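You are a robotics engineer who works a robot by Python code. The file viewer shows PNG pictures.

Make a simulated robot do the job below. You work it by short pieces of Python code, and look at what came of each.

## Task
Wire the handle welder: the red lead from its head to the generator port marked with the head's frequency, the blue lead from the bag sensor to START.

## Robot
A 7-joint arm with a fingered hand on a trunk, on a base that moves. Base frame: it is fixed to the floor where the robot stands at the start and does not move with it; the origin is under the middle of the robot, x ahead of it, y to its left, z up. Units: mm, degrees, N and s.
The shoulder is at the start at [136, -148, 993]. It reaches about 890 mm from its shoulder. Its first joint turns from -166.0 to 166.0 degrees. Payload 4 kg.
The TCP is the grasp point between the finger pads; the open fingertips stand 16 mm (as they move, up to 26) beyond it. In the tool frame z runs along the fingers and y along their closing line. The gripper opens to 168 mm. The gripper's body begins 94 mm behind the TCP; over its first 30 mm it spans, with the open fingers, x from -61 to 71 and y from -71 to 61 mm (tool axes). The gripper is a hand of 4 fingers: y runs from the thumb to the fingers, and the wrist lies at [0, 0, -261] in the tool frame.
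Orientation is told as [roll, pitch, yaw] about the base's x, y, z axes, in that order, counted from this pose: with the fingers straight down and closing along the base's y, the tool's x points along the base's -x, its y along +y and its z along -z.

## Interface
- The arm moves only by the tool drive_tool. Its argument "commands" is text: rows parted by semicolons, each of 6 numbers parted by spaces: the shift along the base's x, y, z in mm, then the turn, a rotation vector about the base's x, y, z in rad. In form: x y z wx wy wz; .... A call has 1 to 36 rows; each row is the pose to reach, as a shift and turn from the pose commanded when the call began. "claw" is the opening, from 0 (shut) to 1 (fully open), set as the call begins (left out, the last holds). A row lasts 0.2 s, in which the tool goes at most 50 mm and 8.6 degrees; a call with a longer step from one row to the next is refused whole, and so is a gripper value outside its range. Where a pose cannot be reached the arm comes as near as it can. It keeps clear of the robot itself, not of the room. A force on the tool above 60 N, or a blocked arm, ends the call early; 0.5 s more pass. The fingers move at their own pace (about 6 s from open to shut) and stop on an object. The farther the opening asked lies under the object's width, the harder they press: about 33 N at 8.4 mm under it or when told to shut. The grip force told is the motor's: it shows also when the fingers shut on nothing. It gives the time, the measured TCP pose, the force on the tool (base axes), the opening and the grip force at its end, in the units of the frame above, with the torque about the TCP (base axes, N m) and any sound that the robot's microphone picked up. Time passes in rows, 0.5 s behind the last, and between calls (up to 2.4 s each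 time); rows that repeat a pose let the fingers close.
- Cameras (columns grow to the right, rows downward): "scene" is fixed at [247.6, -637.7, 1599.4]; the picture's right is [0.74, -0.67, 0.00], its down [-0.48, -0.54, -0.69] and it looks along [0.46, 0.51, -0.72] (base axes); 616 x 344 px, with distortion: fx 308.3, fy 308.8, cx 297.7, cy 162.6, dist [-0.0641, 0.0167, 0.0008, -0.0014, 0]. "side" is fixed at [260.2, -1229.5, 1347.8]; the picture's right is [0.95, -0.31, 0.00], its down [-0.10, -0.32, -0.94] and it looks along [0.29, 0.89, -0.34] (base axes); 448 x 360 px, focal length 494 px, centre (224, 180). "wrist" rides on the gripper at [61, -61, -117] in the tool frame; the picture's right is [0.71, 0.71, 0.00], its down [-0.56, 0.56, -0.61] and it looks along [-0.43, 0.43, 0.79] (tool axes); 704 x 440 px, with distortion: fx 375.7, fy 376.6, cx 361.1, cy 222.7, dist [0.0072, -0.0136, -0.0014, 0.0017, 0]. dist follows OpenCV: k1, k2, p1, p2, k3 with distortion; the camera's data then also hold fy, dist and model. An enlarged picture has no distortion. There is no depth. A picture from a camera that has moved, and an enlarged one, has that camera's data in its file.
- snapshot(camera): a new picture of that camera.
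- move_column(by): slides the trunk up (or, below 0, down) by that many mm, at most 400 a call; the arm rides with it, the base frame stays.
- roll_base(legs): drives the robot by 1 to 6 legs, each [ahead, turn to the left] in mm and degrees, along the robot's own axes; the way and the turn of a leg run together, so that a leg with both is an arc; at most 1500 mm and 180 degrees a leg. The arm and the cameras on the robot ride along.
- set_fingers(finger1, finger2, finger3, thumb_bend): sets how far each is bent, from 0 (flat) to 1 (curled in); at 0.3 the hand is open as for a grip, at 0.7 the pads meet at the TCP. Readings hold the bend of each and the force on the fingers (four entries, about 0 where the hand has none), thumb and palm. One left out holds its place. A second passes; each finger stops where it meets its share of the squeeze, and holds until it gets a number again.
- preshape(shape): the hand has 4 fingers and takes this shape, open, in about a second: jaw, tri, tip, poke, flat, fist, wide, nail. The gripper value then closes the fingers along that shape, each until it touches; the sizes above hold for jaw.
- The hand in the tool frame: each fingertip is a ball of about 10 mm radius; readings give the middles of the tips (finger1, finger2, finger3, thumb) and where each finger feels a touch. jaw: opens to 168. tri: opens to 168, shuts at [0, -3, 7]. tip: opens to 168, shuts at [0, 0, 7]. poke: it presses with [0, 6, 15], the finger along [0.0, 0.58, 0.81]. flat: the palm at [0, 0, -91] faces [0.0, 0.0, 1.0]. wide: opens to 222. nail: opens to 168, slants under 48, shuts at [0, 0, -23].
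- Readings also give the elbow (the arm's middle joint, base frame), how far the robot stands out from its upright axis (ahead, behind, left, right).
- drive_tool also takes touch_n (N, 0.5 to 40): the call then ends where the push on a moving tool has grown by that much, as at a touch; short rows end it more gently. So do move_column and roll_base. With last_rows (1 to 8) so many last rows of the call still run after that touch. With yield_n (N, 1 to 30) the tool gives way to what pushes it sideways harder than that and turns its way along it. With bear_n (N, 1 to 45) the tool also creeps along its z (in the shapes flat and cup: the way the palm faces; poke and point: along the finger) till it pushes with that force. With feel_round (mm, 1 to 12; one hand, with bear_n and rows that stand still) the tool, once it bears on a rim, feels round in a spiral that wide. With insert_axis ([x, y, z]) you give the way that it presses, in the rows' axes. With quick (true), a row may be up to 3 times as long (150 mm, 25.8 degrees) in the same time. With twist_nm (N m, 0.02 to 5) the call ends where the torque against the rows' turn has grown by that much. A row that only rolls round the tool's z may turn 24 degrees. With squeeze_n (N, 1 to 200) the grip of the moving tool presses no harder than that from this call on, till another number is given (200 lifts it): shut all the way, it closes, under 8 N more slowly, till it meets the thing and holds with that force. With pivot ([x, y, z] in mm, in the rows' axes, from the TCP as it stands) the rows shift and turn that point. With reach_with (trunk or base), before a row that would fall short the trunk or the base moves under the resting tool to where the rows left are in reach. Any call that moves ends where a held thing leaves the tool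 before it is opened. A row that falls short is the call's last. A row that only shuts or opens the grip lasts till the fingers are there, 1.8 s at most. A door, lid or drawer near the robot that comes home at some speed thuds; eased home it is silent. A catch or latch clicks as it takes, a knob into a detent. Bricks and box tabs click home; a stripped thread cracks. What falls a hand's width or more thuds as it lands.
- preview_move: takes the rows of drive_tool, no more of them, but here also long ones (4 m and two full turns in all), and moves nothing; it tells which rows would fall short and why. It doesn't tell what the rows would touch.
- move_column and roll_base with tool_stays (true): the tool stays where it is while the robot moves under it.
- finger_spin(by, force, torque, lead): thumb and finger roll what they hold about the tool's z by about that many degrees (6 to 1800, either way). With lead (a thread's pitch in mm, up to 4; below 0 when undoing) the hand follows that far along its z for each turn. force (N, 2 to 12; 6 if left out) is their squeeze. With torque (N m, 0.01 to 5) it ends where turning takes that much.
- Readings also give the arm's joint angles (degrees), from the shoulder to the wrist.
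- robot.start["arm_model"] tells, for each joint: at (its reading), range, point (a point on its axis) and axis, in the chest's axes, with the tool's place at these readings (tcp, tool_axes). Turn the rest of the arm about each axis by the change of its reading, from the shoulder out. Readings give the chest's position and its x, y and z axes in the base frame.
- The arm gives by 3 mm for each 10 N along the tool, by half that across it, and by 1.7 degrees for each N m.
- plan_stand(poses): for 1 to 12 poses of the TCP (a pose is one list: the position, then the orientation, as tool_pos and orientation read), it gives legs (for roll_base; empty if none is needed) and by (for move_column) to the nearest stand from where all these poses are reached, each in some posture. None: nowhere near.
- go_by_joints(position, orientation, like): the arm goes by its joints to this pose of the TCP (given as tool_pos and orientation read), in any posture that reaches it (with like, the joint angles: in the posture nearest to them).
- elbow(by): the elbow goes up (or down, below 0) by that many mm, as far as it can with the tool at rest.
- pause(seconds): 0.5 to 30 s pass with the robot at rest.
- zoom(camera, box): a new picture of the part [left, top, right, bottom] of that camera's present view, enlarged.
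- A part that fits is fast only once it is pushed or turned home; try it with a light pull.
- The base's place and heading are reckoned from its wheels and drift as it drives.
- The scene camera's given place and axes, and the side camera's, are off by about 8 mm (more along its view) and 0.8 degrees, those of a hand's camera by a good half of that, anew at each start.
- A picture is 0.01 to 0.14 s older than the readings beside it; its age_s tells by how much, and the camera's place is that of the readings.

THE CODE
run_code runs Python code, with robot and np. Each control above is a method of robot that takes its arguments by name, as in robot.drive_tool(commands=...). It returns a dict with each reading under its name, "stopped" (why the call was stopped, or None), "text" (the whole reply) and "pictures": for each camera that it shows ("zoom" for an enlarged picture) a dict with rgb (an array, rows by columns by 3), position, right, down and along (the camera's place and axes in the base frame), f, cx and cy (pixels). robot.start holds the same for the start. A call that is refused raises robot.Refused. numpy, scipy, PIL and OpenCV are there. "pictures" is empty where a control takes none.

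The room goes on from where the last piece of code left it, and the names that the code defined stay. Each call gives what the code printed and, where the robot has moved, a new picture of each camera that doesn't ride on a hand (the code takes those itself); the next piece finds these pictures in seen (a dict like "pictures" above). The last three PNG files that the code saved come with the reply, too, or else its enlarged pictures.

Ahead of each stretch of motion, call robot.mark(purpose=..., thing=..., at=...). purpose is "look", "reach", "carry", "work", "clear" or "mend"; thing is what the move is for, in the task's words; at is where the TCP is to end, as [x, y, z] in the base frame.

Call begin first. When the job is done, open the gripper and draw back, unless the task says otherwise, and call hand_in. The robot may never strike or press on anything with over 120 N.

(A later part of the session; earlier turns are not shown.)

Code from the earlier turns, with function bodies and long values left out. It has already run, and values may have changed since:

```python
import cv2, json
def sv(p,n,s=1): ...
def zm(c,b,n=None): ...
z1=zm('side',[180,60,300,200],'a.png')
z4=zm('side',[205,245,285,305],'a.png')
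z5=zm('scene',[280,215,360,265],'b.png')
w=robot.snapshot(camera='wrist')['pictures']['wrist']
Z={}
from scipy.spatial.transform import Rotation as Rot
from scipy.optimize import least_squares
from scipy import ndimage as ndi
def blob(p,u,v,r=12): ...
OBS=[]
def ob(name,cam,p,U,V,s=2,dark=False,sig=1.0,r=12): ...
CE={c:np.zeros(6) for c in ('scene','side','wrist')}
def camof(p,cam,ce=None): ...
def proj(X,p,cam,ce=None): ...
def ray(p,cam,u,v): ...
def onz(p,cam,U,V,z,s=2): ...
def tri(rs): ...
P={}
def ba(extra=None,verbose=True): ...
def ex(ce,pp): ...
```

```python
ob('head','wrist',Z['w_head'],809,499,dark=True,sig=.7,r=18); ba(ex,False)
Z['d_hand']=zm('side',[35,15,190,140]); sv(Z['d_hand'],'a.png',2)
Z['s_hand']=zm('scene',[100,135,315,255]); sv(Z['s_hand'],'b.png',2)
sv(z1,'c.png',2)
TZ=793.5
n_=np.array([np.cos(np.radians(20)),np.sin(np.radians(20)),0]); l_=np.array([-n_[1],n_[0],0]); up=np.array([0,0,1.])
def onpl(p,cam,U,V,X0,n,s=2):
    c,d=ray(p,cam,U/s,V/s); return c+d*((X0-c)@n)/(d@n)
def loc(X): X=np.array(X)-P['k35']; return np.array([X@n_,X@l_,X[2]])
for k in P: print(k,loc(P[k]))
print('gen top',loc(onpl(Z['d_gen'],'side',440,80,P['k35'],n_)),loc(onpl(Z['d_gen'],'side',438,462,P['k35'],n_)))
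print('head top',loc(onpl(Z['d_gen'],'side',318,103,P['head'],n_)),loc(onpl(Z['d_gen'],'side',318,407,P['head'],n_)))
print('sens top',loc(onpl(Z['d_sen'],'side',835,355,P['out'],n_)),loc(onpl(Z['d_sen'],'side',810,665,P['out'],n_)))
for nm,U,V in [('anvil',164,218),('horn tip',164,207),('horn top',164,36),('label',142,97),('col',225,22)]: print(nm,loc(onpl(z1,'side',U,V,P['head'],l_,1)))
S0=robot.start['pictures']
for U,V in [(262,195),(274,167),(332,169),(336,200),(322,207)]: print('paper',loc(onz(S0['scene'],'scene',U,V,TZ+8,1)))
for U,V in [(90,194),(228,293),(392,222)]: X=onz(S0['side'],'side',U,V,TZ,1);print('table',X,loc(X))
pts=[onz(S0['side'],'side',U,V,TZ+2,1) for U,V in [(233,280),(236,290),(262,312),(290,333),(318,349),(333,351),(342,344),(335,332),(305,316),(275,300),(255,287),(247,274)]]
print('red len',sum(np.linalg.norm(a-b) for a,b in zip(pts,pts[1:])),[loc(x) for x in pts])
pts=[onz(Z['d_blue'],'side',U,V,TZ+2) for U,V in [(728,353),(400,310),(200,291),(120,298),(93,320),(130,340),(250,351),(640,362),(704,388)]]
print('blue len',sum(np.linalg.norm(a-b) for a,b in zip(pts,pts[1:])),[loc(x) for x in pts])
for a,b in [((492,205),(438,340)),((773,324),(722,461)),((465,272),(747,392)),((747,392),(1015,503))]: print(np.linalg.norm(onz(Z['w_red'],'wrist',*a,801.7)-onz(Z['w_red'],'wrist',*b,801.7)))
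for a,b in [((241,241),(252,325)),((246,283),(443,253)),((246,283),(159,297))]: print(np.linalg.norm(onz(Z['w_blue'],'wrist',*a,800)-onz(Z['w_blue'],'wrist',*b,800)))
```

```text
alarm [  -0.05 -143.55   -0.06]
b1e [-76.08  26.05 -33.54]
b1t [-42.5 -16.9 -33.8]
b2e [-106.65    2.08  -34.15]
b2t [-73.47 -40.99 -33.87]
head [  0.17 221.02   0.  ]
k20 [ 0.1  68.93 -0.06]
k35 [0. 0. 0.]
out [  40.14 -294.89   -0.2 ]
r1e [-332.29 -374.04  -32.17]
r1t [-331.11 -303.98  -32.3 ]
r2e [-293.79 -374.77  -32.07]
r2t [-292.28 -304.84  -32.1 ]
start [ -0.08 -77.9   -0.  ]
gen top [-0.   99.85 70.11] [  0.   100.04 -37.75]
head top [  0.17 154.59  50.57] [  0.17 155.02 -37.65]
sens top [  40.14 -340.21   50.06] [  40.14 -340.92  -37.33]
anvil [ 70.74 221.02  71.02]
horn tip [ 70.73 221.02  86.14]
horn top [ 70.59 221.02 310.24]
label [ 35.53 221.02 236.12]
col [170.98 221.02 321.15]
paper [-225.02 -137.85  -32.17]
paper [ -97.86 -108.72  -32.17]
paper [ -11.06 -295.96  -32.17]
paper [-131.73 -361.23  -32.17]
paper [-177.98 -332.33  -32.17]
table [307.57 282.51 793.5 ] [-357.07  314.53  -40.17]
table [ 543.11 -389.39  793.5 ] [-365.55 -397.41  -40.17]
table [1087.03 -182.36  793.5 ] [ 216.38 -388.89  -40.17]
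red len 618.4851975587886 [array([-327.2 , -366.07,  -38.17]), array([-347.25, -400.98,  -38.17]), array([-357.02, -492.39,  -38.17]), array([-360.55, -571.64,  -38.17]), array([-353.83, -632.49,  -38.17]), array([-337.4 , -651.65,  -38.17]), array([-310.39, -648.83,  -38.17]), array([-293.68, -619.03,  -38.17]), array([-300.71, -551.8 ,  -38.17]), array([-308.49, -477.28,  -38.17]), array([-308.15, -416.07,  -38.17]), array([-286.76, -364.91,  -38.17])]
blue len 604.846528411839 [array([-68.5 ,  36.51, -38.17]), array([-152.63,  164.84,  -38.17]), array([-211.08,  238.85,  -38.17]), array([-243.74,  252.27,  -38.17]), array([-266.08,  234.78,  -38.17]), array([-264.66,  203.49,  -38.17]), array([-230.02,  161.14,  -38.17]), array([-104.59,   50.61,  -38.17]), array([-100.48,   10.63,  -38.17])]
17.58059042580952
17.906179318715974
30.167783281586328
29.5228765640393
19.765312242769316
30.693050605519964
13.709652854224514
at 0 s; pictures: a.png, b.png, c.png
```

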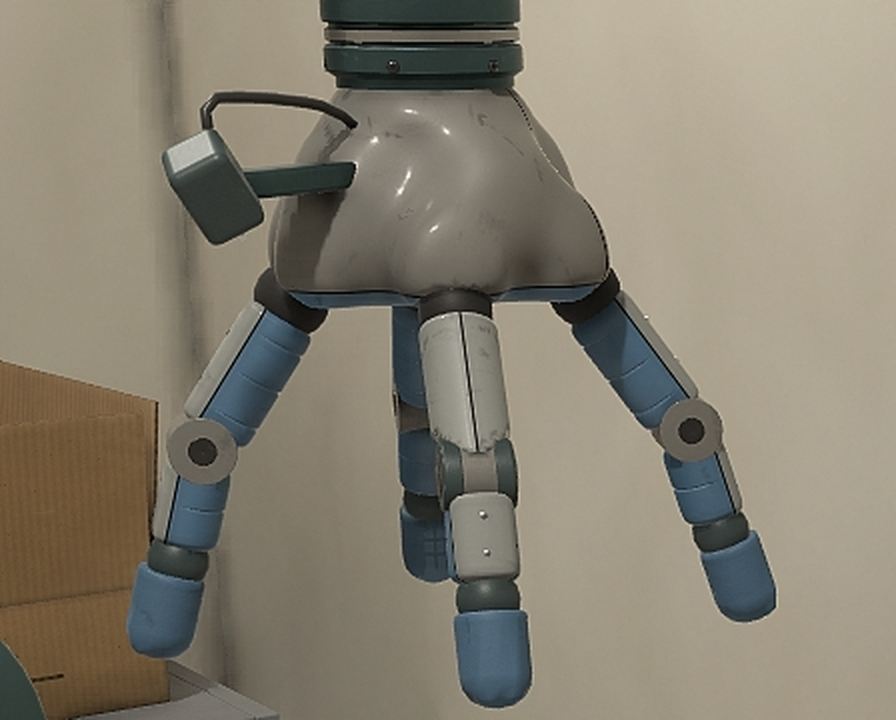

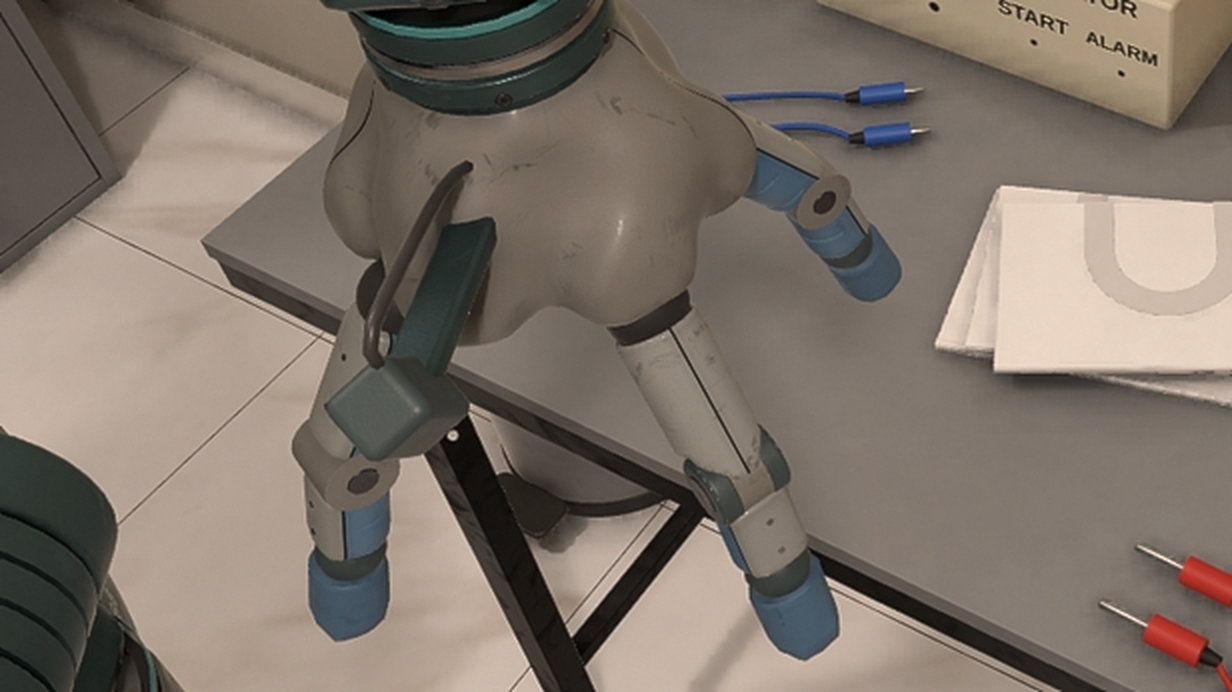

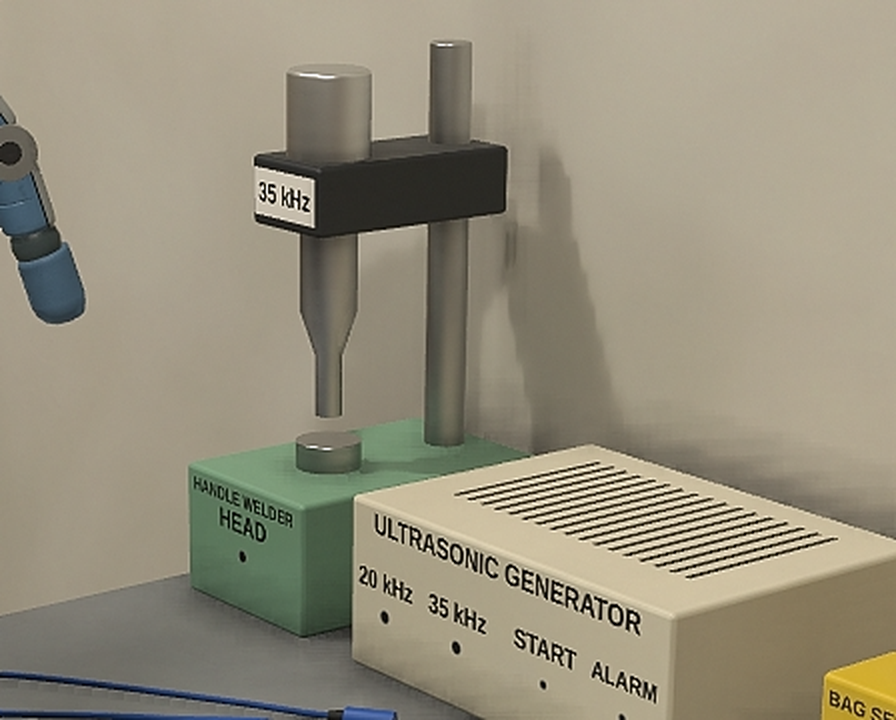

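```python
R0=np.diag([-1.,1,-1])
def Rof(o): return Rot.from_euler('xyz',o,degrees=True).as_matrix()@R0
def oof(R): return Rot.from_matrix(R@R0.T).as_euler('xyz',degrees=True)
def Rgrip(psi,th,roll=0):
    a=np.array([np.cos(np.radians(psi)),np.sin(np.radians(psi)),0]); t=np.radians(th)
    z=a*np.sin(t)-up*np.cos(t); x=a*np.cos(t)+up*np.sin(t)
    return Rot.from_rotvec(a*np.radians(roll)).as_matrix()@np.stack([x,np.cross(z,x),z],1)
def head_of(k): d=P[k+'t']-P[k+'e']; return np.degrees(np.arctan2(d[1],d[0]))
def unit(v): return v/np.linalg.norm(v)
for th in (30,35,40,45):
    poses=[]
    for k in ('r2','r1','b2','b1'):
        R=Rgrip(head_of(k),th); X=P[k+'e']+22*unit(P[k+'t']-P[k+'e'])-R[:,2]*10; poses.append([*map(float,X),*map(float,oof(R))])
    for k in ('k35','head','out','start'):
        R=Rgrip(20,th); X=P[k]-18*n_-R[:,2]*10; poses.append([*map(float,X),*map(float,oof(R))])
    print(th,robot.plan_stand(poses=poses)['text'])
robot.mark(purpose='reach',thing='red lead plug',at=[597,-325,811])
r=robot.set_fingers(finger3=1.0,finger2=0.62,thumb_bend=0.62); print(r['text'])
sv(zm('side',[35,15,190,140]),'a.png',2); sv(zm('scene',[100,135,315,255]),'b.png',2)
sv(robot.snapshot(camera='wrist')['pictures']['wrist'],'c.png',1.5)
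```

```text
30 legs: [[0.0, -26.6], [167.7, 0.0], [0.0, 41.6]]
by: 0.0
35 legs: [[0.0, -18.4], [237.2, 0.0], [0.0, 18.4]]
by: 0.0
40 legs: [[0.0, -26.6], [167.7, 0.0], [0.0, 26.6]]
by: 0.0
45 legs: [[0.0, -26.6], [167.7, 0.0], [0.0, 26.6]]
by: 0.0
t: 1.3
tool_pos: [348.1, -295.3, 1155.7]
orientation: [0.1, 0.1, 0.1]
wrist_force: [-0.7, 0.0, -1.2]
mean force: [0.09, 0.05, -0.12]
ft_torque: [0.0, 0.0, 0.01]
opening: 81.7
grasp_force: 0.0
shape: fingers
bend: [0.3, 0.55, 0.57, 0.62]
finger forces: [0.1, 0.0, 0.1, 0.0, 0.0, 0.0]
fingertips: [[92.0, 0.2, 7.7], [0.3, 38.2, 12.8], [-34.9, -1.1, 12.3], [-0.1, -26.6, 6.8]]
joint angles: [62.9, -28.1, -12.1, 93.2, 0.0, 98.8, -124.8]
elbow: [119.4, -136.2, 1335.5]
trunk travel left (down, up): [-557.0, 33.0]
robot x, y, heading: [2.2, 2.6, 0.1]
stands out: [420.0, 255.0, 267.0, 379.0]
chest position: [0.0, 0.2, 1073.2]
chest axes: [[1.0, 0.0, 0.0], [0.0, 1.0, 0.0001], [0.0, -0.0001, 1.0]]
at 1 s; pictures: scene, side, a.png, b.png, c.png
```

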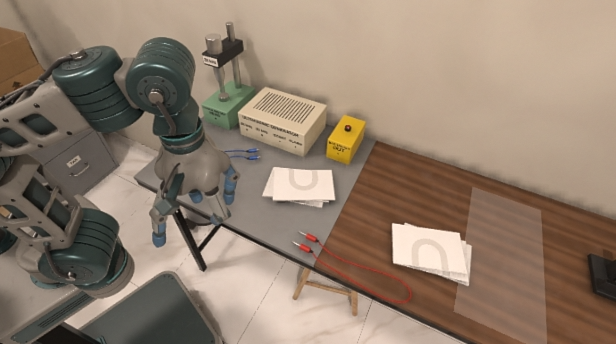

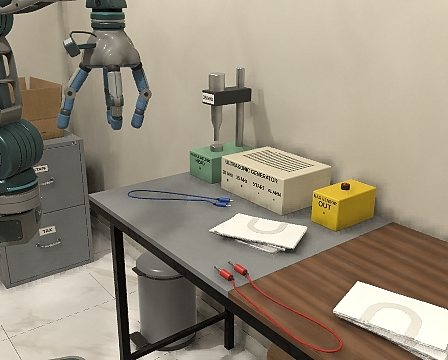

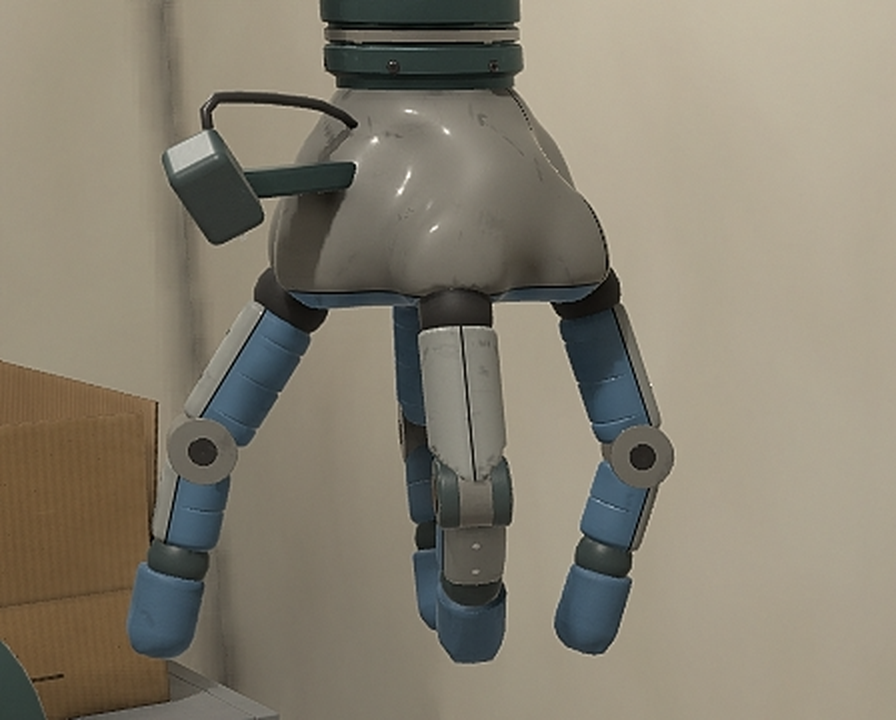

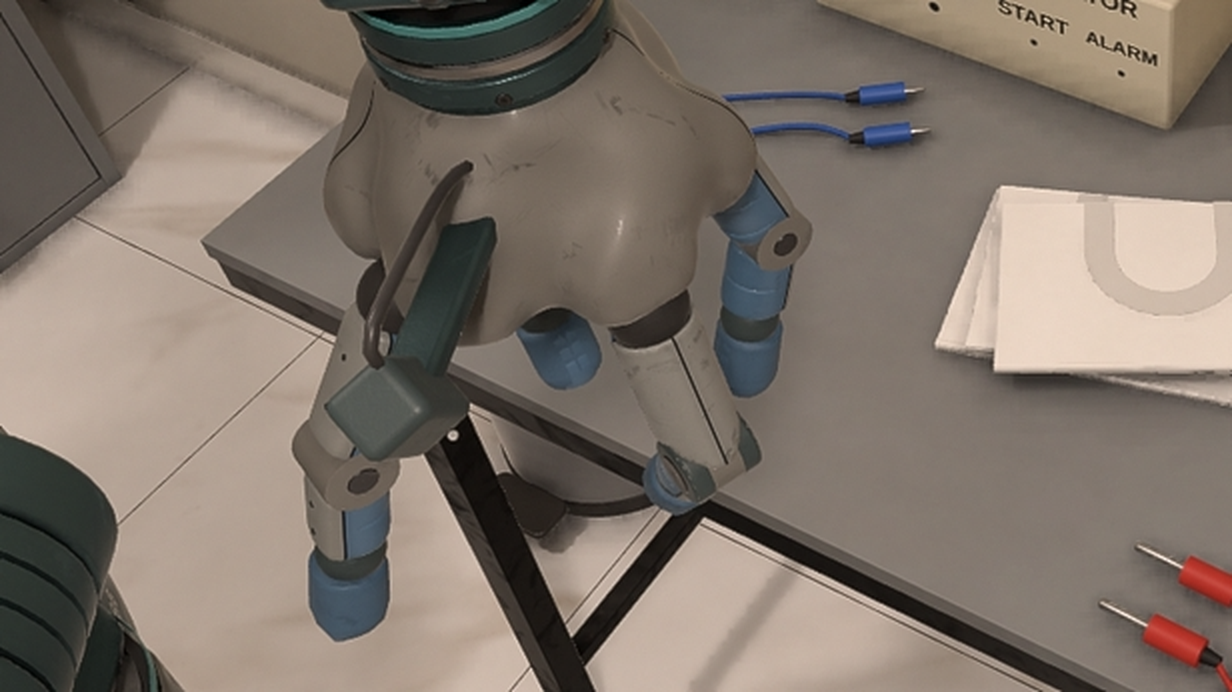

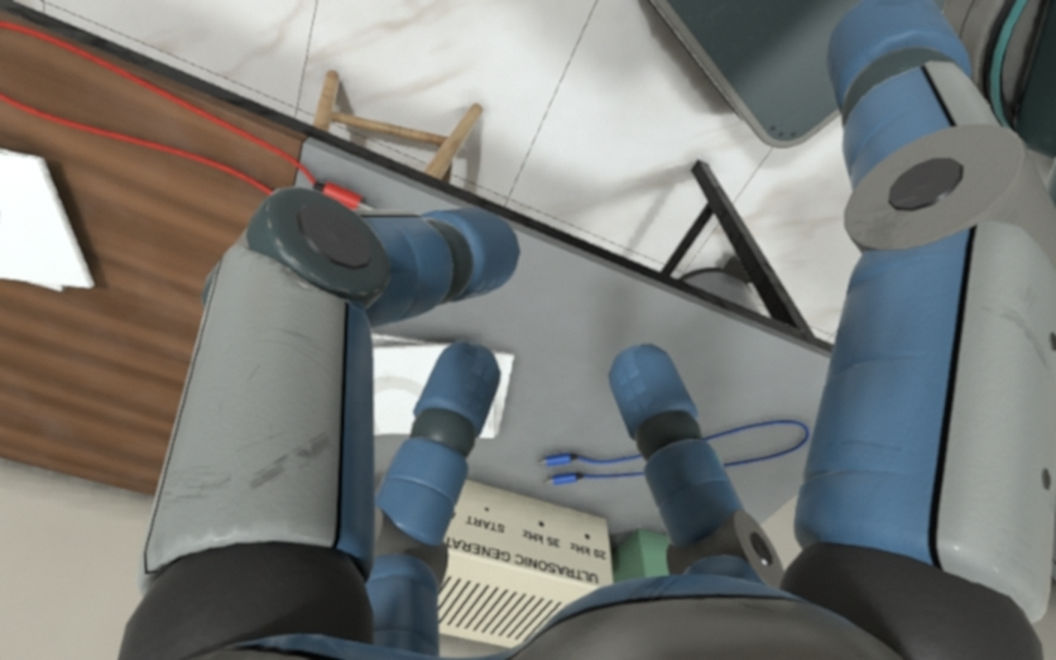

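```python
r=robot.snapshot(camera='scene'); print(r['text']); print(r.keys())
zf=zm('scene',[40,170,380,344]); sv(zf,'a.png',2)
for nm,U,V,z in [('trestle',294,299,0),('trestle2',355,315,0),('leg',204,270,0),('base corner',170,273,280),('base corner',170,273,330),('base c2',222,335,280)]: print(nm,onz(S0['scene'],'scene',U,V,z,1))
for nm,U,V,z in [('trestle',331,72,0),('trestle2',477,105,0),('leg',698,163,0),('base corner',790,143,280),('base corner',790,143,330),('bin',705,268,0),('bin',705,275,300)]: print(nm,onz(w,'wrist',U,V,z,1.5))
sv(robot.snapshot(camera='side')['pictures']['side'],'b.png',2)
```

```text
taken
dict_keys(['stopped', 'text', 'taken', 'pictures'])
trestle [ 632.88 -196.72    0.  ]
trestle2 [ 801.59 -460.63    0.  ]
leg [374.13 248.7    0.  ]
base corner [229.61 183.45 280.  ]
base corner [230.2  152.37 330.  ]
base c2 [ 261.96 -188.22  280.  ]
trestle [ 800.9  -461.53    0.  ]
trestle2 [ 635.11 -200.59    0.  ]
leg [373.   245.98   0.  ]
base corner [218.51 198.64 280.  ]
base corner [221.84 170.65 330.  ]
bin [524.87 490.96   0.  ]
bin [477.72 304.65 300.  ]
at 1 s; pictures: a.png, b.png
```

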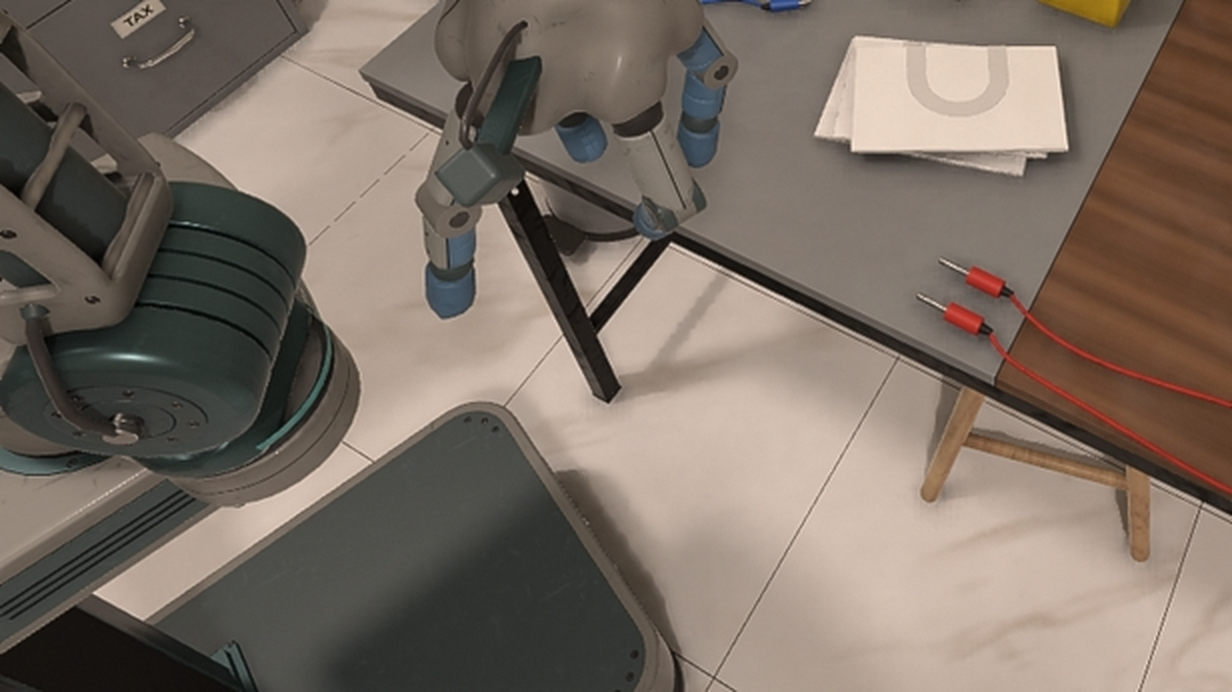

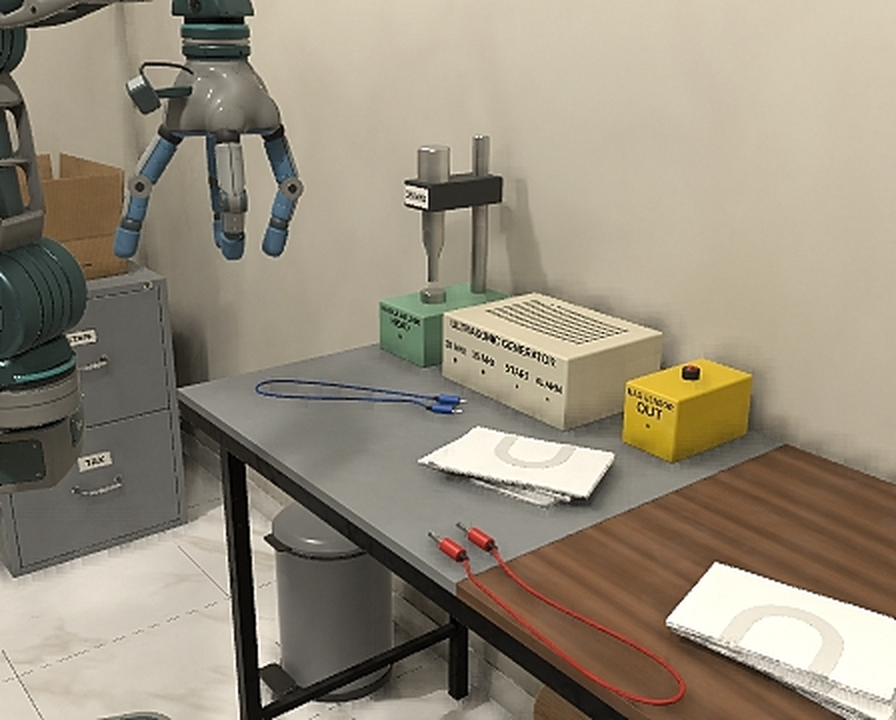

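```python
zl=zm('side',[0,140,150,260]); sv(zl,'a.png',2)
im=cv2.imread('a.png')
for z in (780,800,820,840,860,880,900):
    pts=np.array([proj([135.6+70*np.cos(t),-147.8+70*np.sin(t),z],zl,'side')*2 for t in np.linspace(-np.pi,0.3,30)]).astype(np.int32)
    cv2.polylines(im,[pts],False,(0,0,255),1); cv2.putText(im,str(z),tuple(map(int,pts[-1])),0,.5,(0,0,255))
cv2.imwrite('b.png',im)
print(robot.preview_move(commands='200 0 -200 0 0 0'))
```

```text
{'stopped': None, 'text': 'every row is in reach\nfingertips at the last pose, as now bent (base frame): [[454.0, -295.0, 949.0], [547.0, -257.0, 944.0], [582.0, -295.0, 944.0], [547.0, -322.0, 949.0]]', 'every row is in reach': '', 'fingertips at the last pose, as now bent (base frame)': [[454.0, -295.0, 949.0], [547.0, -257.0, 944.0], [582.0, -295.0, 944.0], [547.0, -322.0, 949.0]], 'pictures': {}}
at 1 s; pictures: scene, side, a.png, b.png
```

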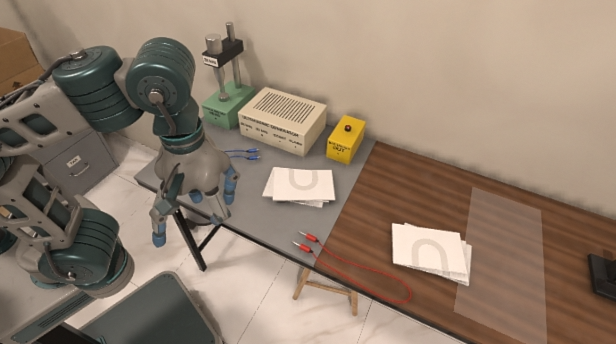

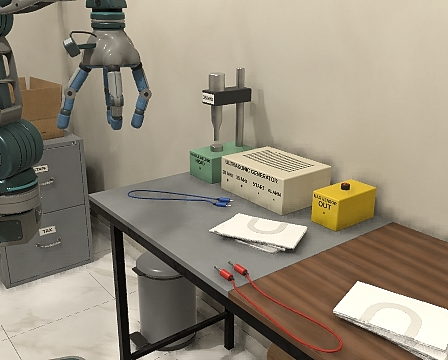

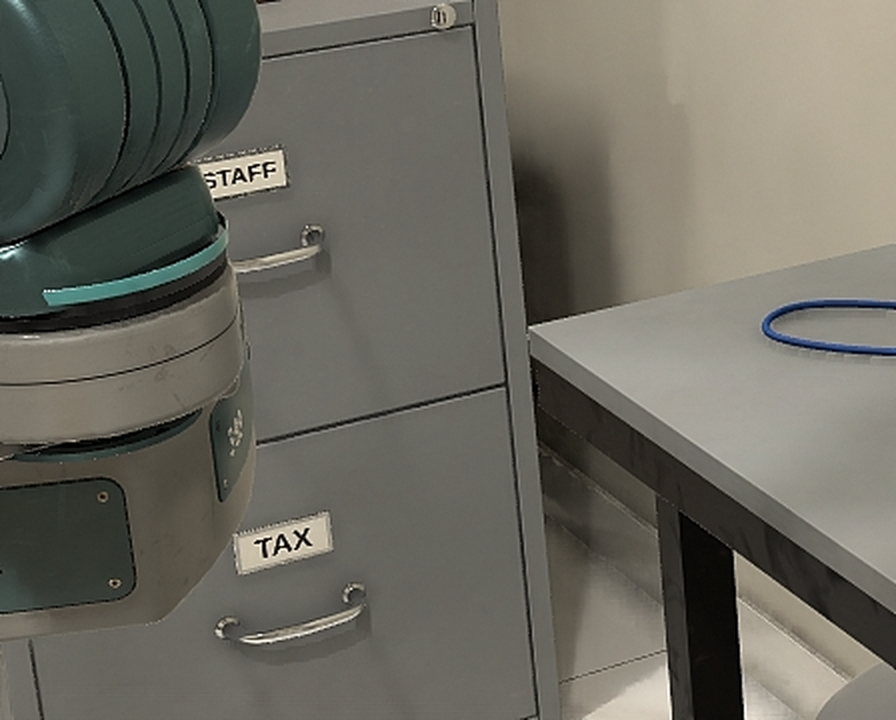

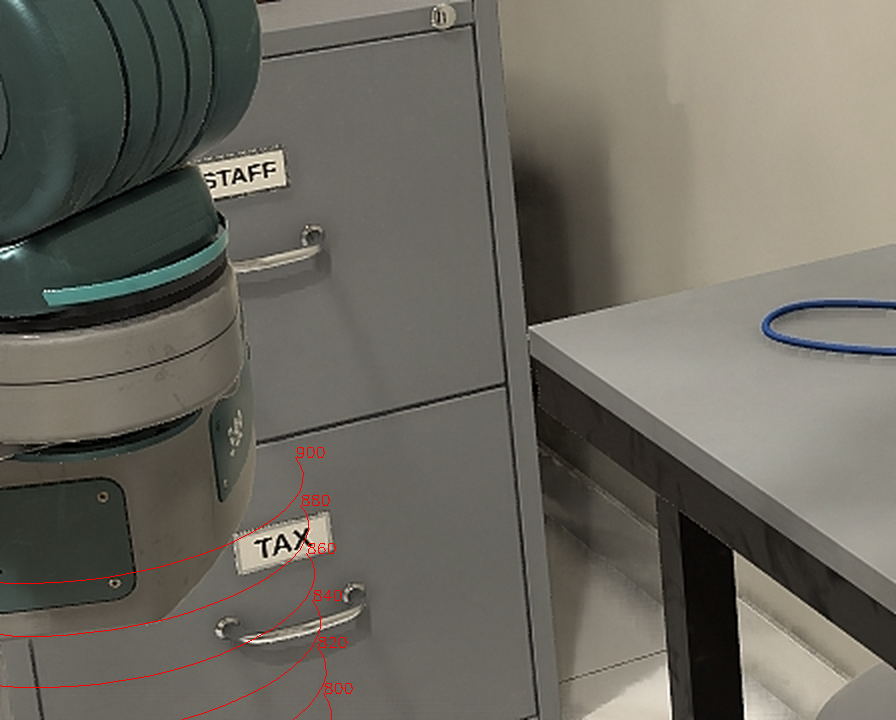

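```python
AM=robot.start['arm_model']; Q0=np.array(AM['at']); QR=np.array(AM['range']); AP=np.array(AM['point']); AA=np.array(AM['axis']); AA/=np.linalg.norm(AA,axis=1)[:,None]
def rod(a,t):
    K=np.array([[0,-a[2],a[1]],[a[2],0,-a[0]],[-a[1],a[0],0]]); return np.eye(3)+np.sin(t)*K+(1-np.cos(t))*K@K
def fk(q):
    R=np.eye(3); t=np.zeros(3)
    for i in range(7):
        Ri=rod(AA[i],np.radians(q[i]-Q0[i])); t=t+R@(AP[i]-Ri@AP[i]); R=R@Ri
    return t+R@np.array(AM['tcp']), R@R0
def ikall(X,R,base,cz=1073.2,j1s=np.arange(-120,121,6.)):
    # analytic, for each j1
    Rb=rod(up,np.radians(base[2])); Wc=Rb.T@(X-261*R[:,2]-np.array([base[0],base[1],cz])); Rc=Rb.T@R
    e=unit(np.array([.821,-.5709,0])); A=AP[3]-AP[2]; B=AP[5]-AP[3]; L1,L2=np.linalg.norm(A),np.linalg.norm(B)
    a0=np.arctan2(A@e,A[2]); b0=np.arctan2(B@e,B[2]); out=[]
    for j1 in j1s:
        S=np.array([60+166*np.cos(np.radians(j1)),-166*np.sin(np.radians(j1)),0]); d=Wc-S; D=np.linalg.norm(d)
        if D>=L1+L2-.5: continue
        az=-np.degrees(np.arctan2(d[1],d[0])); j2=(az-j1+180)%360-180
        g=np.arctan2(np.hypot(d[0],d[1]),d[2]); a=g-np.arccos((L1*L1+D*D-L2*L2)/(2*L1*D)); b=g+np.arccos((L2*L2+D*D-L1*L1)/(2*L2*D))
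        q=np.array([j1,j2,Q0[2]+np.degrees(a-a0),Q0[3]+np.degrees(b-b0-a+a0),0,90,0])
        out.append(q)
    return out,Rb
def ik(X,R,base,cz=1073.2,j1s=np.arange(-90,91,15.)):
    qs,Rb=ikall(X,R,base,cz,j1s); Xc=Rb.T@(X-np.array([base[0],base[1],cz])); Rc=Rb.T@R; res=[]
    for q in qs:
        psi=np.degrees(np.arctan2(Rc[1,0],Rc[0,0])); q[6]=(-(q[0]+q[1])-psi+90+180)%360-180; q[5]=180-q[2]-q[3]
        def f(x):
            p,r=fk(np.r_[q[0],x]); return np.r_[p-Xc,200*cv2.Rodrigues(r@Rc.T)[0].ravel()]
        s=least_squares(f,q[1:],method='lm',max_nfev=150)
        if s.cost<.1:
            qq=np.r_[q[0],s.x]; res.append((float(np.min(np.minimum(qq-QR[:,0],QR[:,1]-qq))),qq))
    return sorted(res,key=lambda a:-a[0])
def allposes(th):
    o={}
    for k in ('r2','r1','b2','b1'):
        R=Rgrip(head_of(k),th); o[k]=(P[k+'e']+22*unit(P[k+'t']-P[k+'e'])-R[:,2]*7,R)
    for k in ('k35','head','out','start'):
        R=Rgrip(20,th); o[k]=(P[k]-18*n_-R[:,2]*7,R)
    o['k35pre']=(o['k35'][0]-80*n_,R)
    return o
for base in [(0,0,0),(100,-60,-31),(130,-90,-35),(150,-75,-26.6),(120,-120,-45)]:
    print(base)
    for k,(X,R) in allposes(40).items():
        s=ik(X,R,base); print('  ',k,len(s),s[0] if s else None)
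```

```text
(0, 0, 0)
   r2 0 None
   r1 0 None
   b2 11 (53.46034670194949, array([-75.  ,  71.95,  50.67,  93.54,  21.87,   1.33, 118.06]))
   b1 10 (52.5227901033292, array([-75.  ,  67.54,  54.15,  86.24,  24.23,   6.09, 119.48]))
   k35 12 (58.0853273128766, array([-60.  ,  76.91,  48.93,  87.83, -23.  ,   8.65,  63.73]))
   head 11 (55.014569924868184, array([-90.  ,  79.99,  48.64,  87.4 ,  -6.44,   4.38,  82.8 ]))
   out 4 (46.20418266813754, array([ 15.  ,   8.97,  69.1 ,  48.2 , -30.36,  27.95,  68.87]))
   start 11 (61.58570154436465, array([ 60.  , -73.41,  53.22,  78.29,  -4.3 ,   8.66,  85.59]))
   k35pre 13 (41.583575866193456, array([ 60.  , -84.99,  39.56, 105.42,   3.2 ,  -4.85,  94.09]))
(100, -60, -31)
   r2 0 None
   r1 3 (24.01697312316108, array([ 15.  ,   1.78,  62.65,  73.69, -59.98,  73.02, -12.98]))
   b2 9 (21.400171042399492, array([-90.  ,  31.2 ,  38.15, 125.6 ,  34.05,  -5.31, 146.77]))
   b1 8 (26.423001690329073, array([  15.  , -108.58,   69.22,   58.77,   56.05,   39.43,  142.6 ]))
   k35 12 (44.4863440352358, array([ 15.  , -88.43,  41.26, 102.51,  14.18,  -1.52, 107.92]))
   head 8 (46.53903441328552, array([-15.  , -85.41,  47.95,  90.6 ,  29.82,  11.16, 125.46]))
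   out 9 (62.483310968568695, array([ 30.  , -60.97,  55.52,  74.07, -13.02,  11.87,  77.11]))
   start 12 (43.37873242884477, array([ 30.  , -91.62,  44.59,  95.44,   6.79,   0.45,  98.11]))
   k35pre 13 (26.92200489685449, array([  30.  , -108.08,   37.  ,  111.41,   17.06,   -4.94,  112.89]))
(130, -90, -35)
   r2 5 (36.45959089341405, array([-15.  ,  31.18,  57.25,  82.94, -47.54,  72.63, -28.18]))
   r1 7 (45.8918571207158, array([  0.  ,  14.32,  50.87,  95.21, -38.11,  67.42, -37.19]))
   b2 8 (14.484058496868386, array([-90.  ,  15.9 ,  37.18, 129.76,  37.56,  -1.48, 157.52]))
   b1 7 (16.424981305344204, array([-90.  ,  13.57,  40.32, 121.07,  38.13,   4.04, 155.58]))
   k35 11 (36.200889144423314, array([  0.  , -84.42,  37.37, 110.8 ,  18.44,  -4.11, 114.72]))
   head 7 (42.346747105514766, array([-30.  , -79.17,  46.38,  94.14,  32.09,  11.33, 129.65]))
   out 11 (64.67855391776389, array([ 30.  , -70.32,  52.4 ,  80.08,  -9.49,   8.34,  80.04]))
   start 12 (40.36412978809031, array([ 15.  , -87.57,  39.11, 106.64,  11.2 ,  -4.32, 104.48]))
   k35pre 13 (28.35207959235572, array([  15.  , -106.65,   34.18,  117.95,   22.66,   -5.61,  122.01]))
(150, -75, -26.6)
   r2 6 (42.25104547329181, array([  0.  ,  26.04,  54.71,  87.35, -41.75,  72.09, -35.22]))
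   r1 7 (47.286635673452935, array([ 15.  ,   9.37,  49.89,  96.86, -35.38,  67.71, -41.12]))
   b2 10 (12.492335857780574, array([-90.  ,  30.06,  35.41, 134.51,  36.19,  -7.25, 154.77]))
   b1 9 (18.180374755380683, array([-90.  ,  26.9 ,  38.09, 126.57,  36.73,  -1.42, 153.82]))
   k35 13 (32.29039085364208, array([ 15.  , -91.89,  35.5 , 114.71,  19.  ,  -5.8 , 116.09]))
   head 9 (39.312524042866244, array([-15.  , -88.77,  44.84,  97.53,  33.37,  11.05, 132.69]))
   out 12 (60.14180746437833, array([ 45.  , -74.86,  50.88,  83.15, -10.77,   7.07,  78.36]))
   start 13 (36.399728030583674, array([ 30.  , -93.61,  37.14, 110.6 ,  10.89,  -6.36, 104.4 ]))
   k35pre 13 (21.421800878026062, array([  30.  , -113.58,   32.39,  121.75,   22.93,   -7.35,  123.06]))
(120, -120, -45)
   r2 6 (36.95359490010971, array([-15.  ,  12.36,  54.09,  89.92, -47.05,  64.92, -22.89]))
   r1 7 (45.93647269050862, array([-30.  ,  36.29,  51.39,  93.88, -37.24,  69.06, -39.31]))
   b2 7 (10.361325859062163, array([-90.  ,  -3.17,  40.08, 122.51,  39.73,   7.37, 161.64]))
   b1 6 (13.688804724526761, array([-90.  ,  -4.38,  43.94, 112.66,  40.59,  12.45, 158.31]))
   k35 9 (43.45699954928452, array([-15.  , -81.04,  40.98, 103.54,  19.34,  -0.22, 114.82]))
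   head 6 (45.84756654158055, array([-30.  , -89.15,  60.36,  65.98,  34.52,  23.2 , 121.5 ]))
   out 9 (63.989974597528644, array([ 15.  , -69.47,  54.01,  76.83,  -6.86,   9.58,  83.04]))
   start 10 (46.90973558220975, array([  0.  , -85.54,  42.42, 100.09,  13.02,  -0.65, 106.16]))
   k35pre 13 (31.547724291762904, array([   0.  , -103.45,   37.73,  110.72,   23.55,   -1.61,  122.  ]))
at 1 s; pictures: none, as the robot has not moved
```

```python
def show(r,keys=('t','stopped','tool_pos','orientation','wrist_force','mean force','ft_torque','opening','grasp_force','bend','finger forces','fingertips','joint angles','chest position')):
    skip=('elbow','trunk travel','stands out','chest axes','shape')
    print(' | '.join(l for l in r['text'].split('\n') if not l.startswith(skip)))
r=robot.set_fingers(finger3=1.0); show(r)
sv(zm('side',[35,15,190,140]),'a.png',2); sv(zm('scene',[100,135,315,255]),'b.png',2)
sv(robot.snapshot(camera='wrist')['pictures']['wrist'],'c.png',1.5)
```

```text
t: 2.6 | tool_pos: [348.1, -295.3, 1155.7] | orientation: [0.1, 0.1, 0.1] | wrist_force: [0.3, 0.0, -0.3] | mean force: [-0.21, 0.11, -0.01] | ft_torque: [-0.04, -0.01, -0.01] | opening: 81.7 | grasp_force: 0.0 | bend: [0.3, 0.62, 0.87, 0.62] | finger forces: [0.0, 0.0, 0.0, 0.0, 0.0, 0.0] | fingertips: [[92.0, 0.2, 7.7], [0.6, 26.6, 7.3], [20.2, -0.2, -20.7], [-0.1, -26.6, 6.8]] | joint angles: [62.9, -28.1, -12.1, 93.2, 0.0, 98.8, -124.8] | robot x, y, heading: [2.2, 2.6, 0.1] | chest position: [0.0, 0.2, 1073.2]
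at 3 s; pictures: scene, side, a.png, b.png, c.png
```

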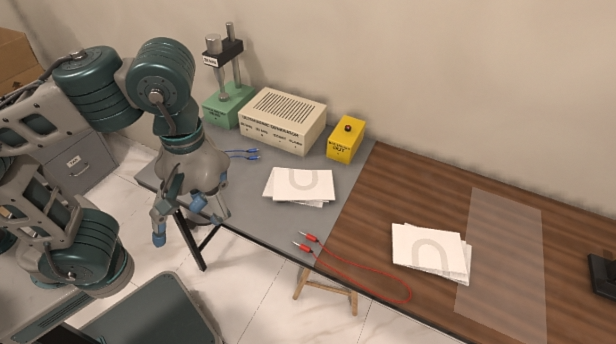

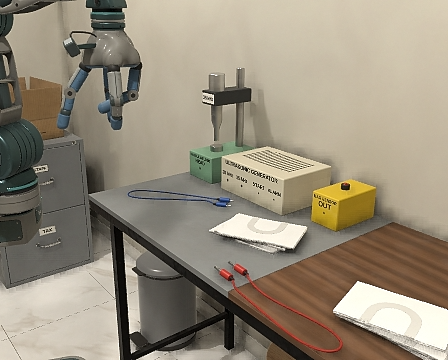

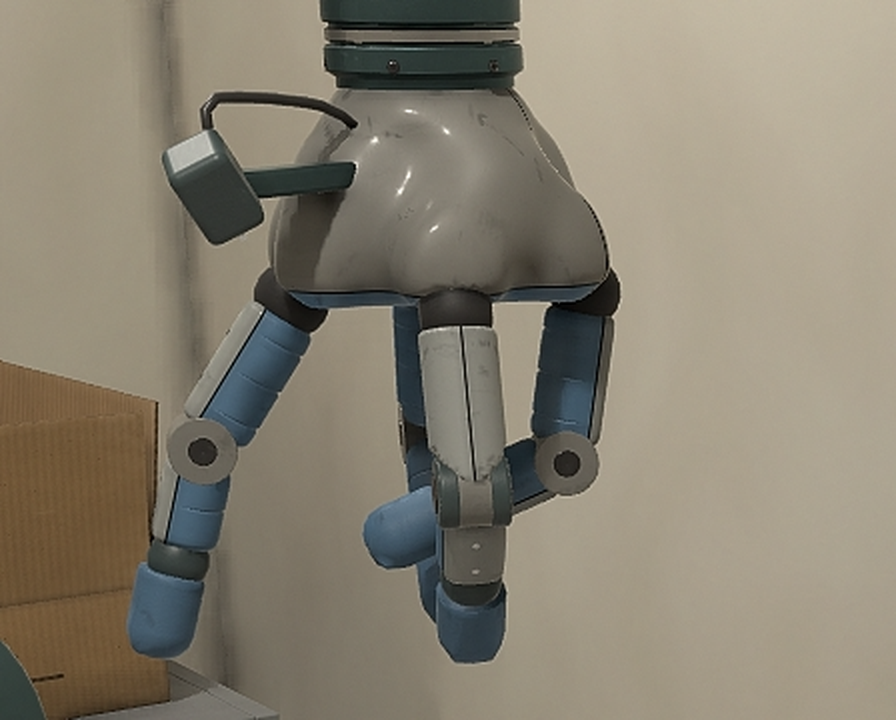

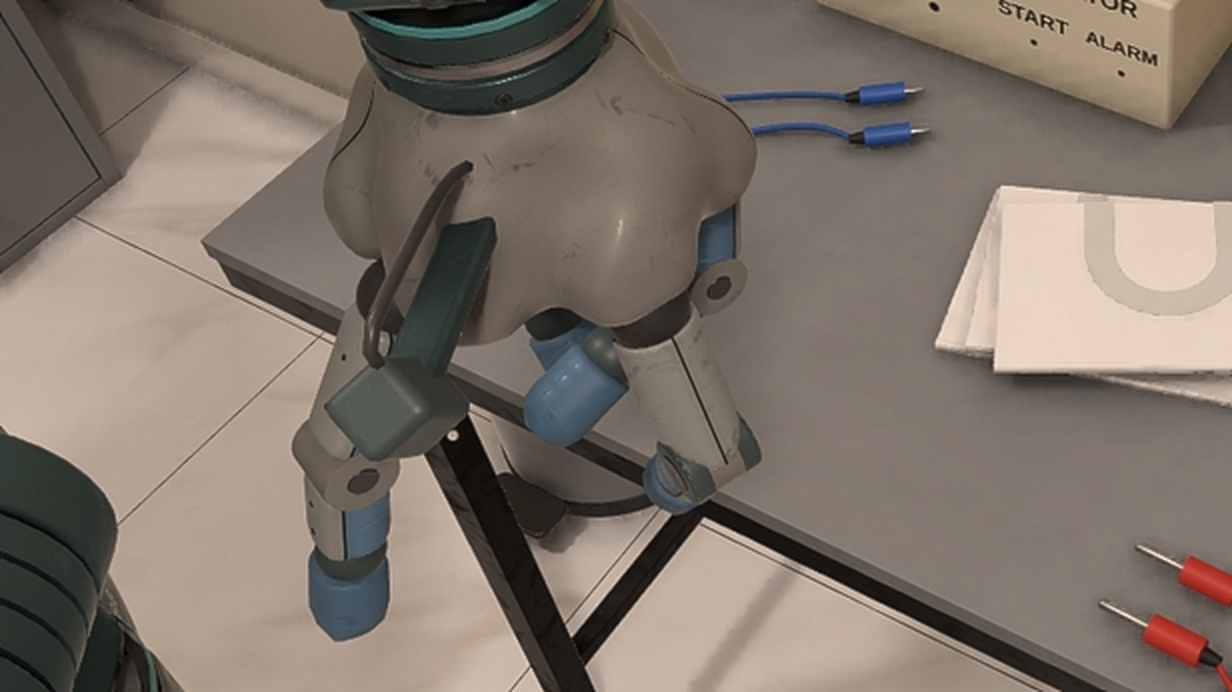

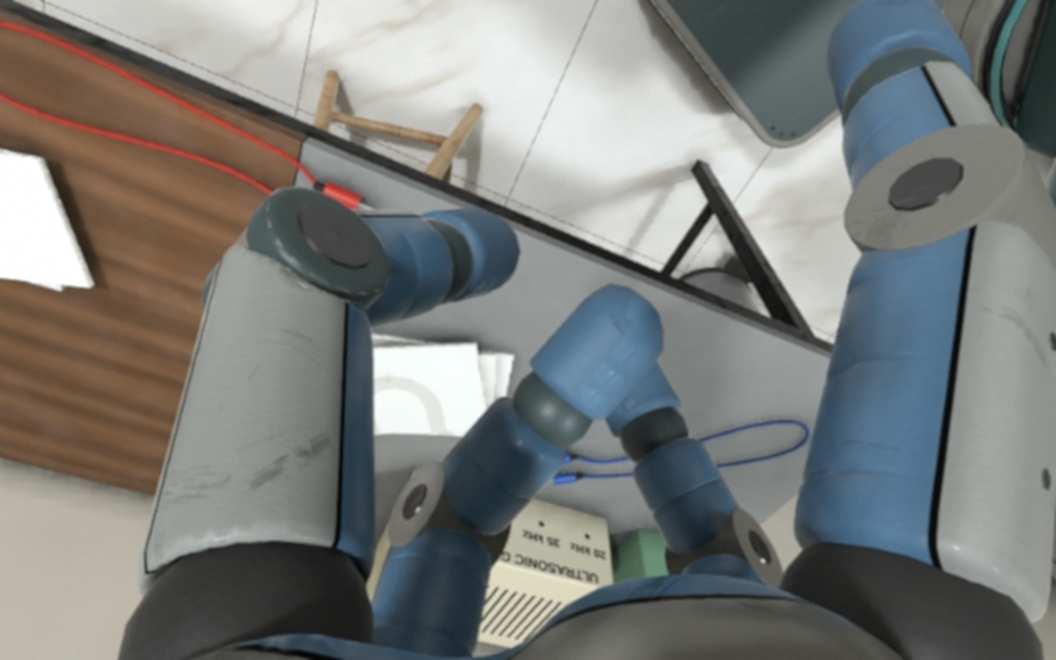

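```python
r=robot.set_fingers(finger1=0.0); show(r)
sv(zm('side',[15,15,190,140]),'a.png',2)
sv(robot.snapshot(camera='wrist')['pictures']['wrist'],'c.png',1.5)
```

```text
t: 3.9 | tool_pos: [348.1, -295.3, 1155.7] | orientation: [0.1, 0.1, 0.1] | wrist_force: [0.5, 0.0, 0.1] | mean force: [0.13, 0.07, -0.04] | ft_torque: [0.01, 0.01, 0.01] | opening: 115.8 | grasp_force: 0.1 | bend: [0.0, 0.62, 0.97, 0.62] | finger forces: [0.1, 0.0, 0.1, 0.0, 0.0, 0.1] | fingertips: [[126.1, -0.6, -15.0], [0.6, 26.6, 7.3], [23.8, -0.7, -46.5], [-0.1, -26.6, 6.8]] | joint angles: [62.9, -28.1, -12.1, 93.2, 0.0, 98.8, -124.8] | robot x, y, heading: [2.2, 2.6, 0.1] | chest position: [0.0, 0.2, 1073.2]
at 4 s; pictures: scene, side, a.png, c.png
```

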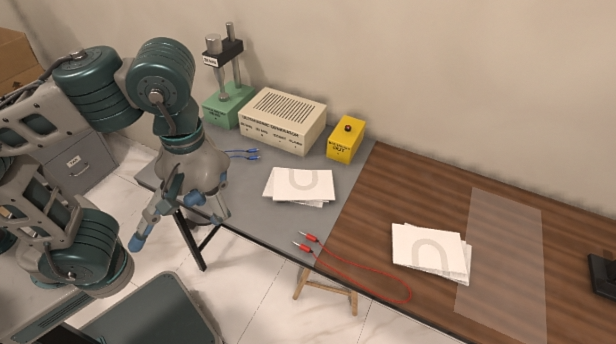

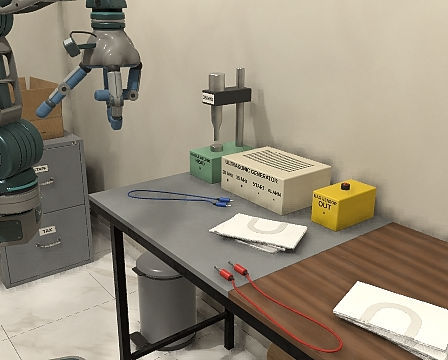

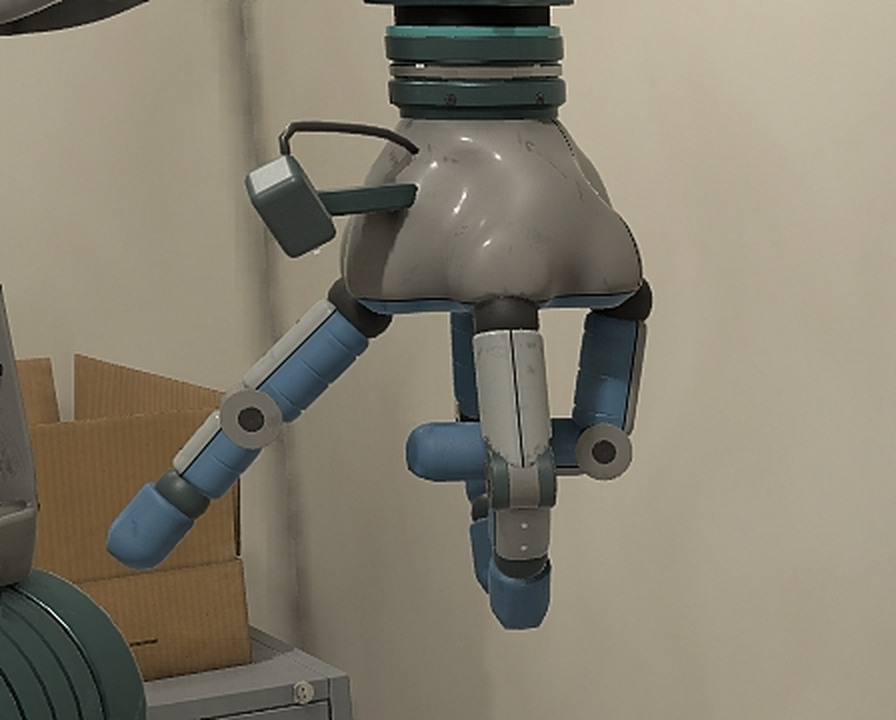

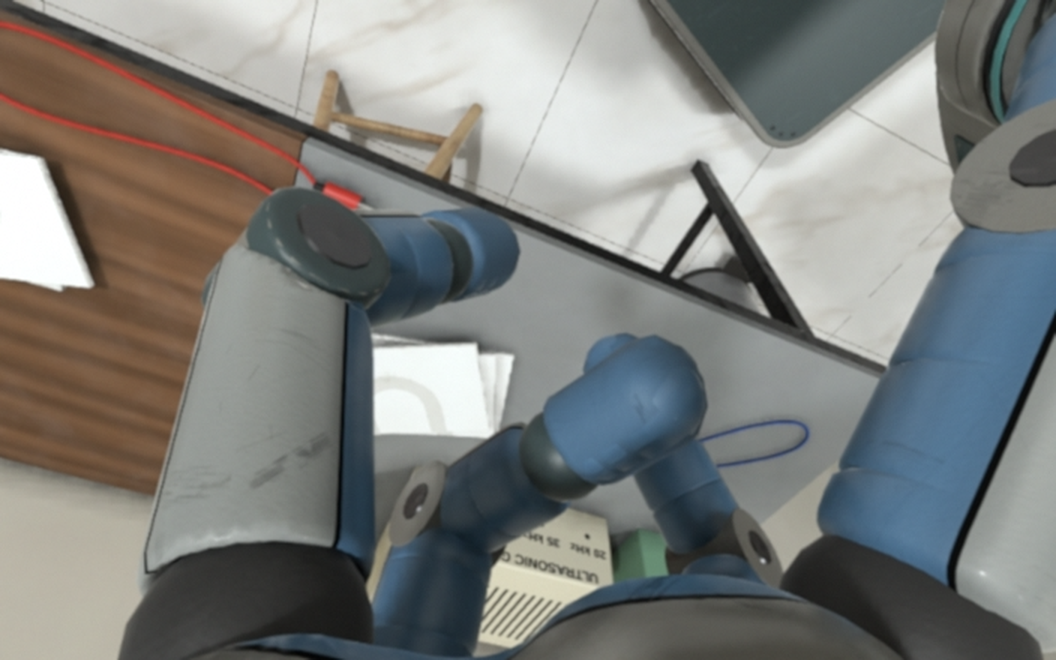

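```python
def ik2(X,R,base,cz,j1s=np.arange(-120,121,10.)):
    qs,Rb=ikall(X,R,base,cz,j1s); Rc=Rb.T@R; res=[]
    for q in qs:
        az=-np.radians(q[0]+q[1]); ph=np.radians(q[2]+q[3])
        e=np.array([np.cos(az),np.sin(az),0]); s=np.array([-e[1],e[0],0]); f=e*np.sin(ph)+up*np.cos(ph); a5=np.cross(s,f)
        z=Rc[:,2]
        # j5 about a5, then j6 about s
        j6=np.degrees(np.arcsin(np.clip(z@a5,-1,1))); j5=np.degrees(np.arctan2(z@np.cross(a5,f),z@f))
        if abs(j5)>90: j5=(j5+360)%360-180; j6=180-j6
        q=q.copy(); q[4]=j5;q[5]=j6;q[6]=0; r=fk(q)[1]; q[6]=np.degrees(np.arctan2(Rc[:,0]@r[:,1],Rc[:,0]@r[:,0]))
        res.append((float(np.min(np.minimum(q-QR[:,0],QR[:,1]-q))),q))
    return sorted(res,key=lambda a:-a[0])
X,R=allposes(40)['k35']; s=ik2(X,R,(0,0,0),1073.2); print(s[0],fk(s[0][1])[0]+[0,0,1073.2]-X)
for base in [(100,-60,-31),(130,-90,-35),(150,-75,-26.6),(120,-70,-30),(90,-130,-55),(100,-120,0),(60,-170,0),(110,-110,-20)]:
    print(base,end=' ')
    for k,(X,R) in allposes(40).items():
        s=ik2(X,R,base,1073); print(k,sum(a[0]>5 for a in s),round(s[0][0]) if s else None,end=' | ')
    print()
```

```text
(57.88129017657785, array([-60.  ,  73.09,  47.69,  89.12, -20.74,   7.57,  66.32])) [ 2.61 26.63  3.8 ]
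(100, -60, -31) r2 7 17 | r1 9 26 | b2 17 40 | b1 16 43 | k35 19 44 | head 15 49 | out 15 63 | start 20 45 | k35pre 12 30 | 
(130, -90, -35) r2 12 33 | r1 12 41 | b2 16 32 | b1 16 37 | k35 18 44 | head 14 48 | out 18 63 | start 19 44 | k35pre 9 29 | 
(150, -75, -26.6) r2 12 36 | r1 13 45 | b2 13 30 | b1 17 38 | k35 15 39 | head 16 45 | out 18 59 | start 17 38 | k35pre 8 25 | 
(120, -70, -30) r2 9 26 | r1 12 35 | b2 17 35 | b1 17 41 | k35 19 42 | head 16 47 | out 16 63 | start 20 43 | k35pre 9 28 | 
(90, -130, -55) r2 10 27 | r1 11 34 | b2 12 31 | b1 11 33 | k35 14 54 | head 10 55 | out 14 64 | start 15 53 | k35pre 15 39 | 
(100, -120, 0) r2 10 27 | r1 11 35 | b2 20 44 | b1 19 44 | k35 22 45 | head 18 54 | out 15 65 | start 23 45 | k35pre 14 31 | 
(60, -170, 0) r2 9 24 | r1 12 31 | b2 18 45 | b1 15 48 | k35 20 54 | head 15 63 | out 14 65 | start 20 54 | k35pre 21 41 | 
(110, -110, -20) r2 10 30 | r1 12 38 | b2 18 42 | b1 17 43 | k35 19 46 | head 15 49 | out 17 66 | start 21 46 | k35pre 12 32 |
at 4 s; pictures: none, as the robot has not moved
```

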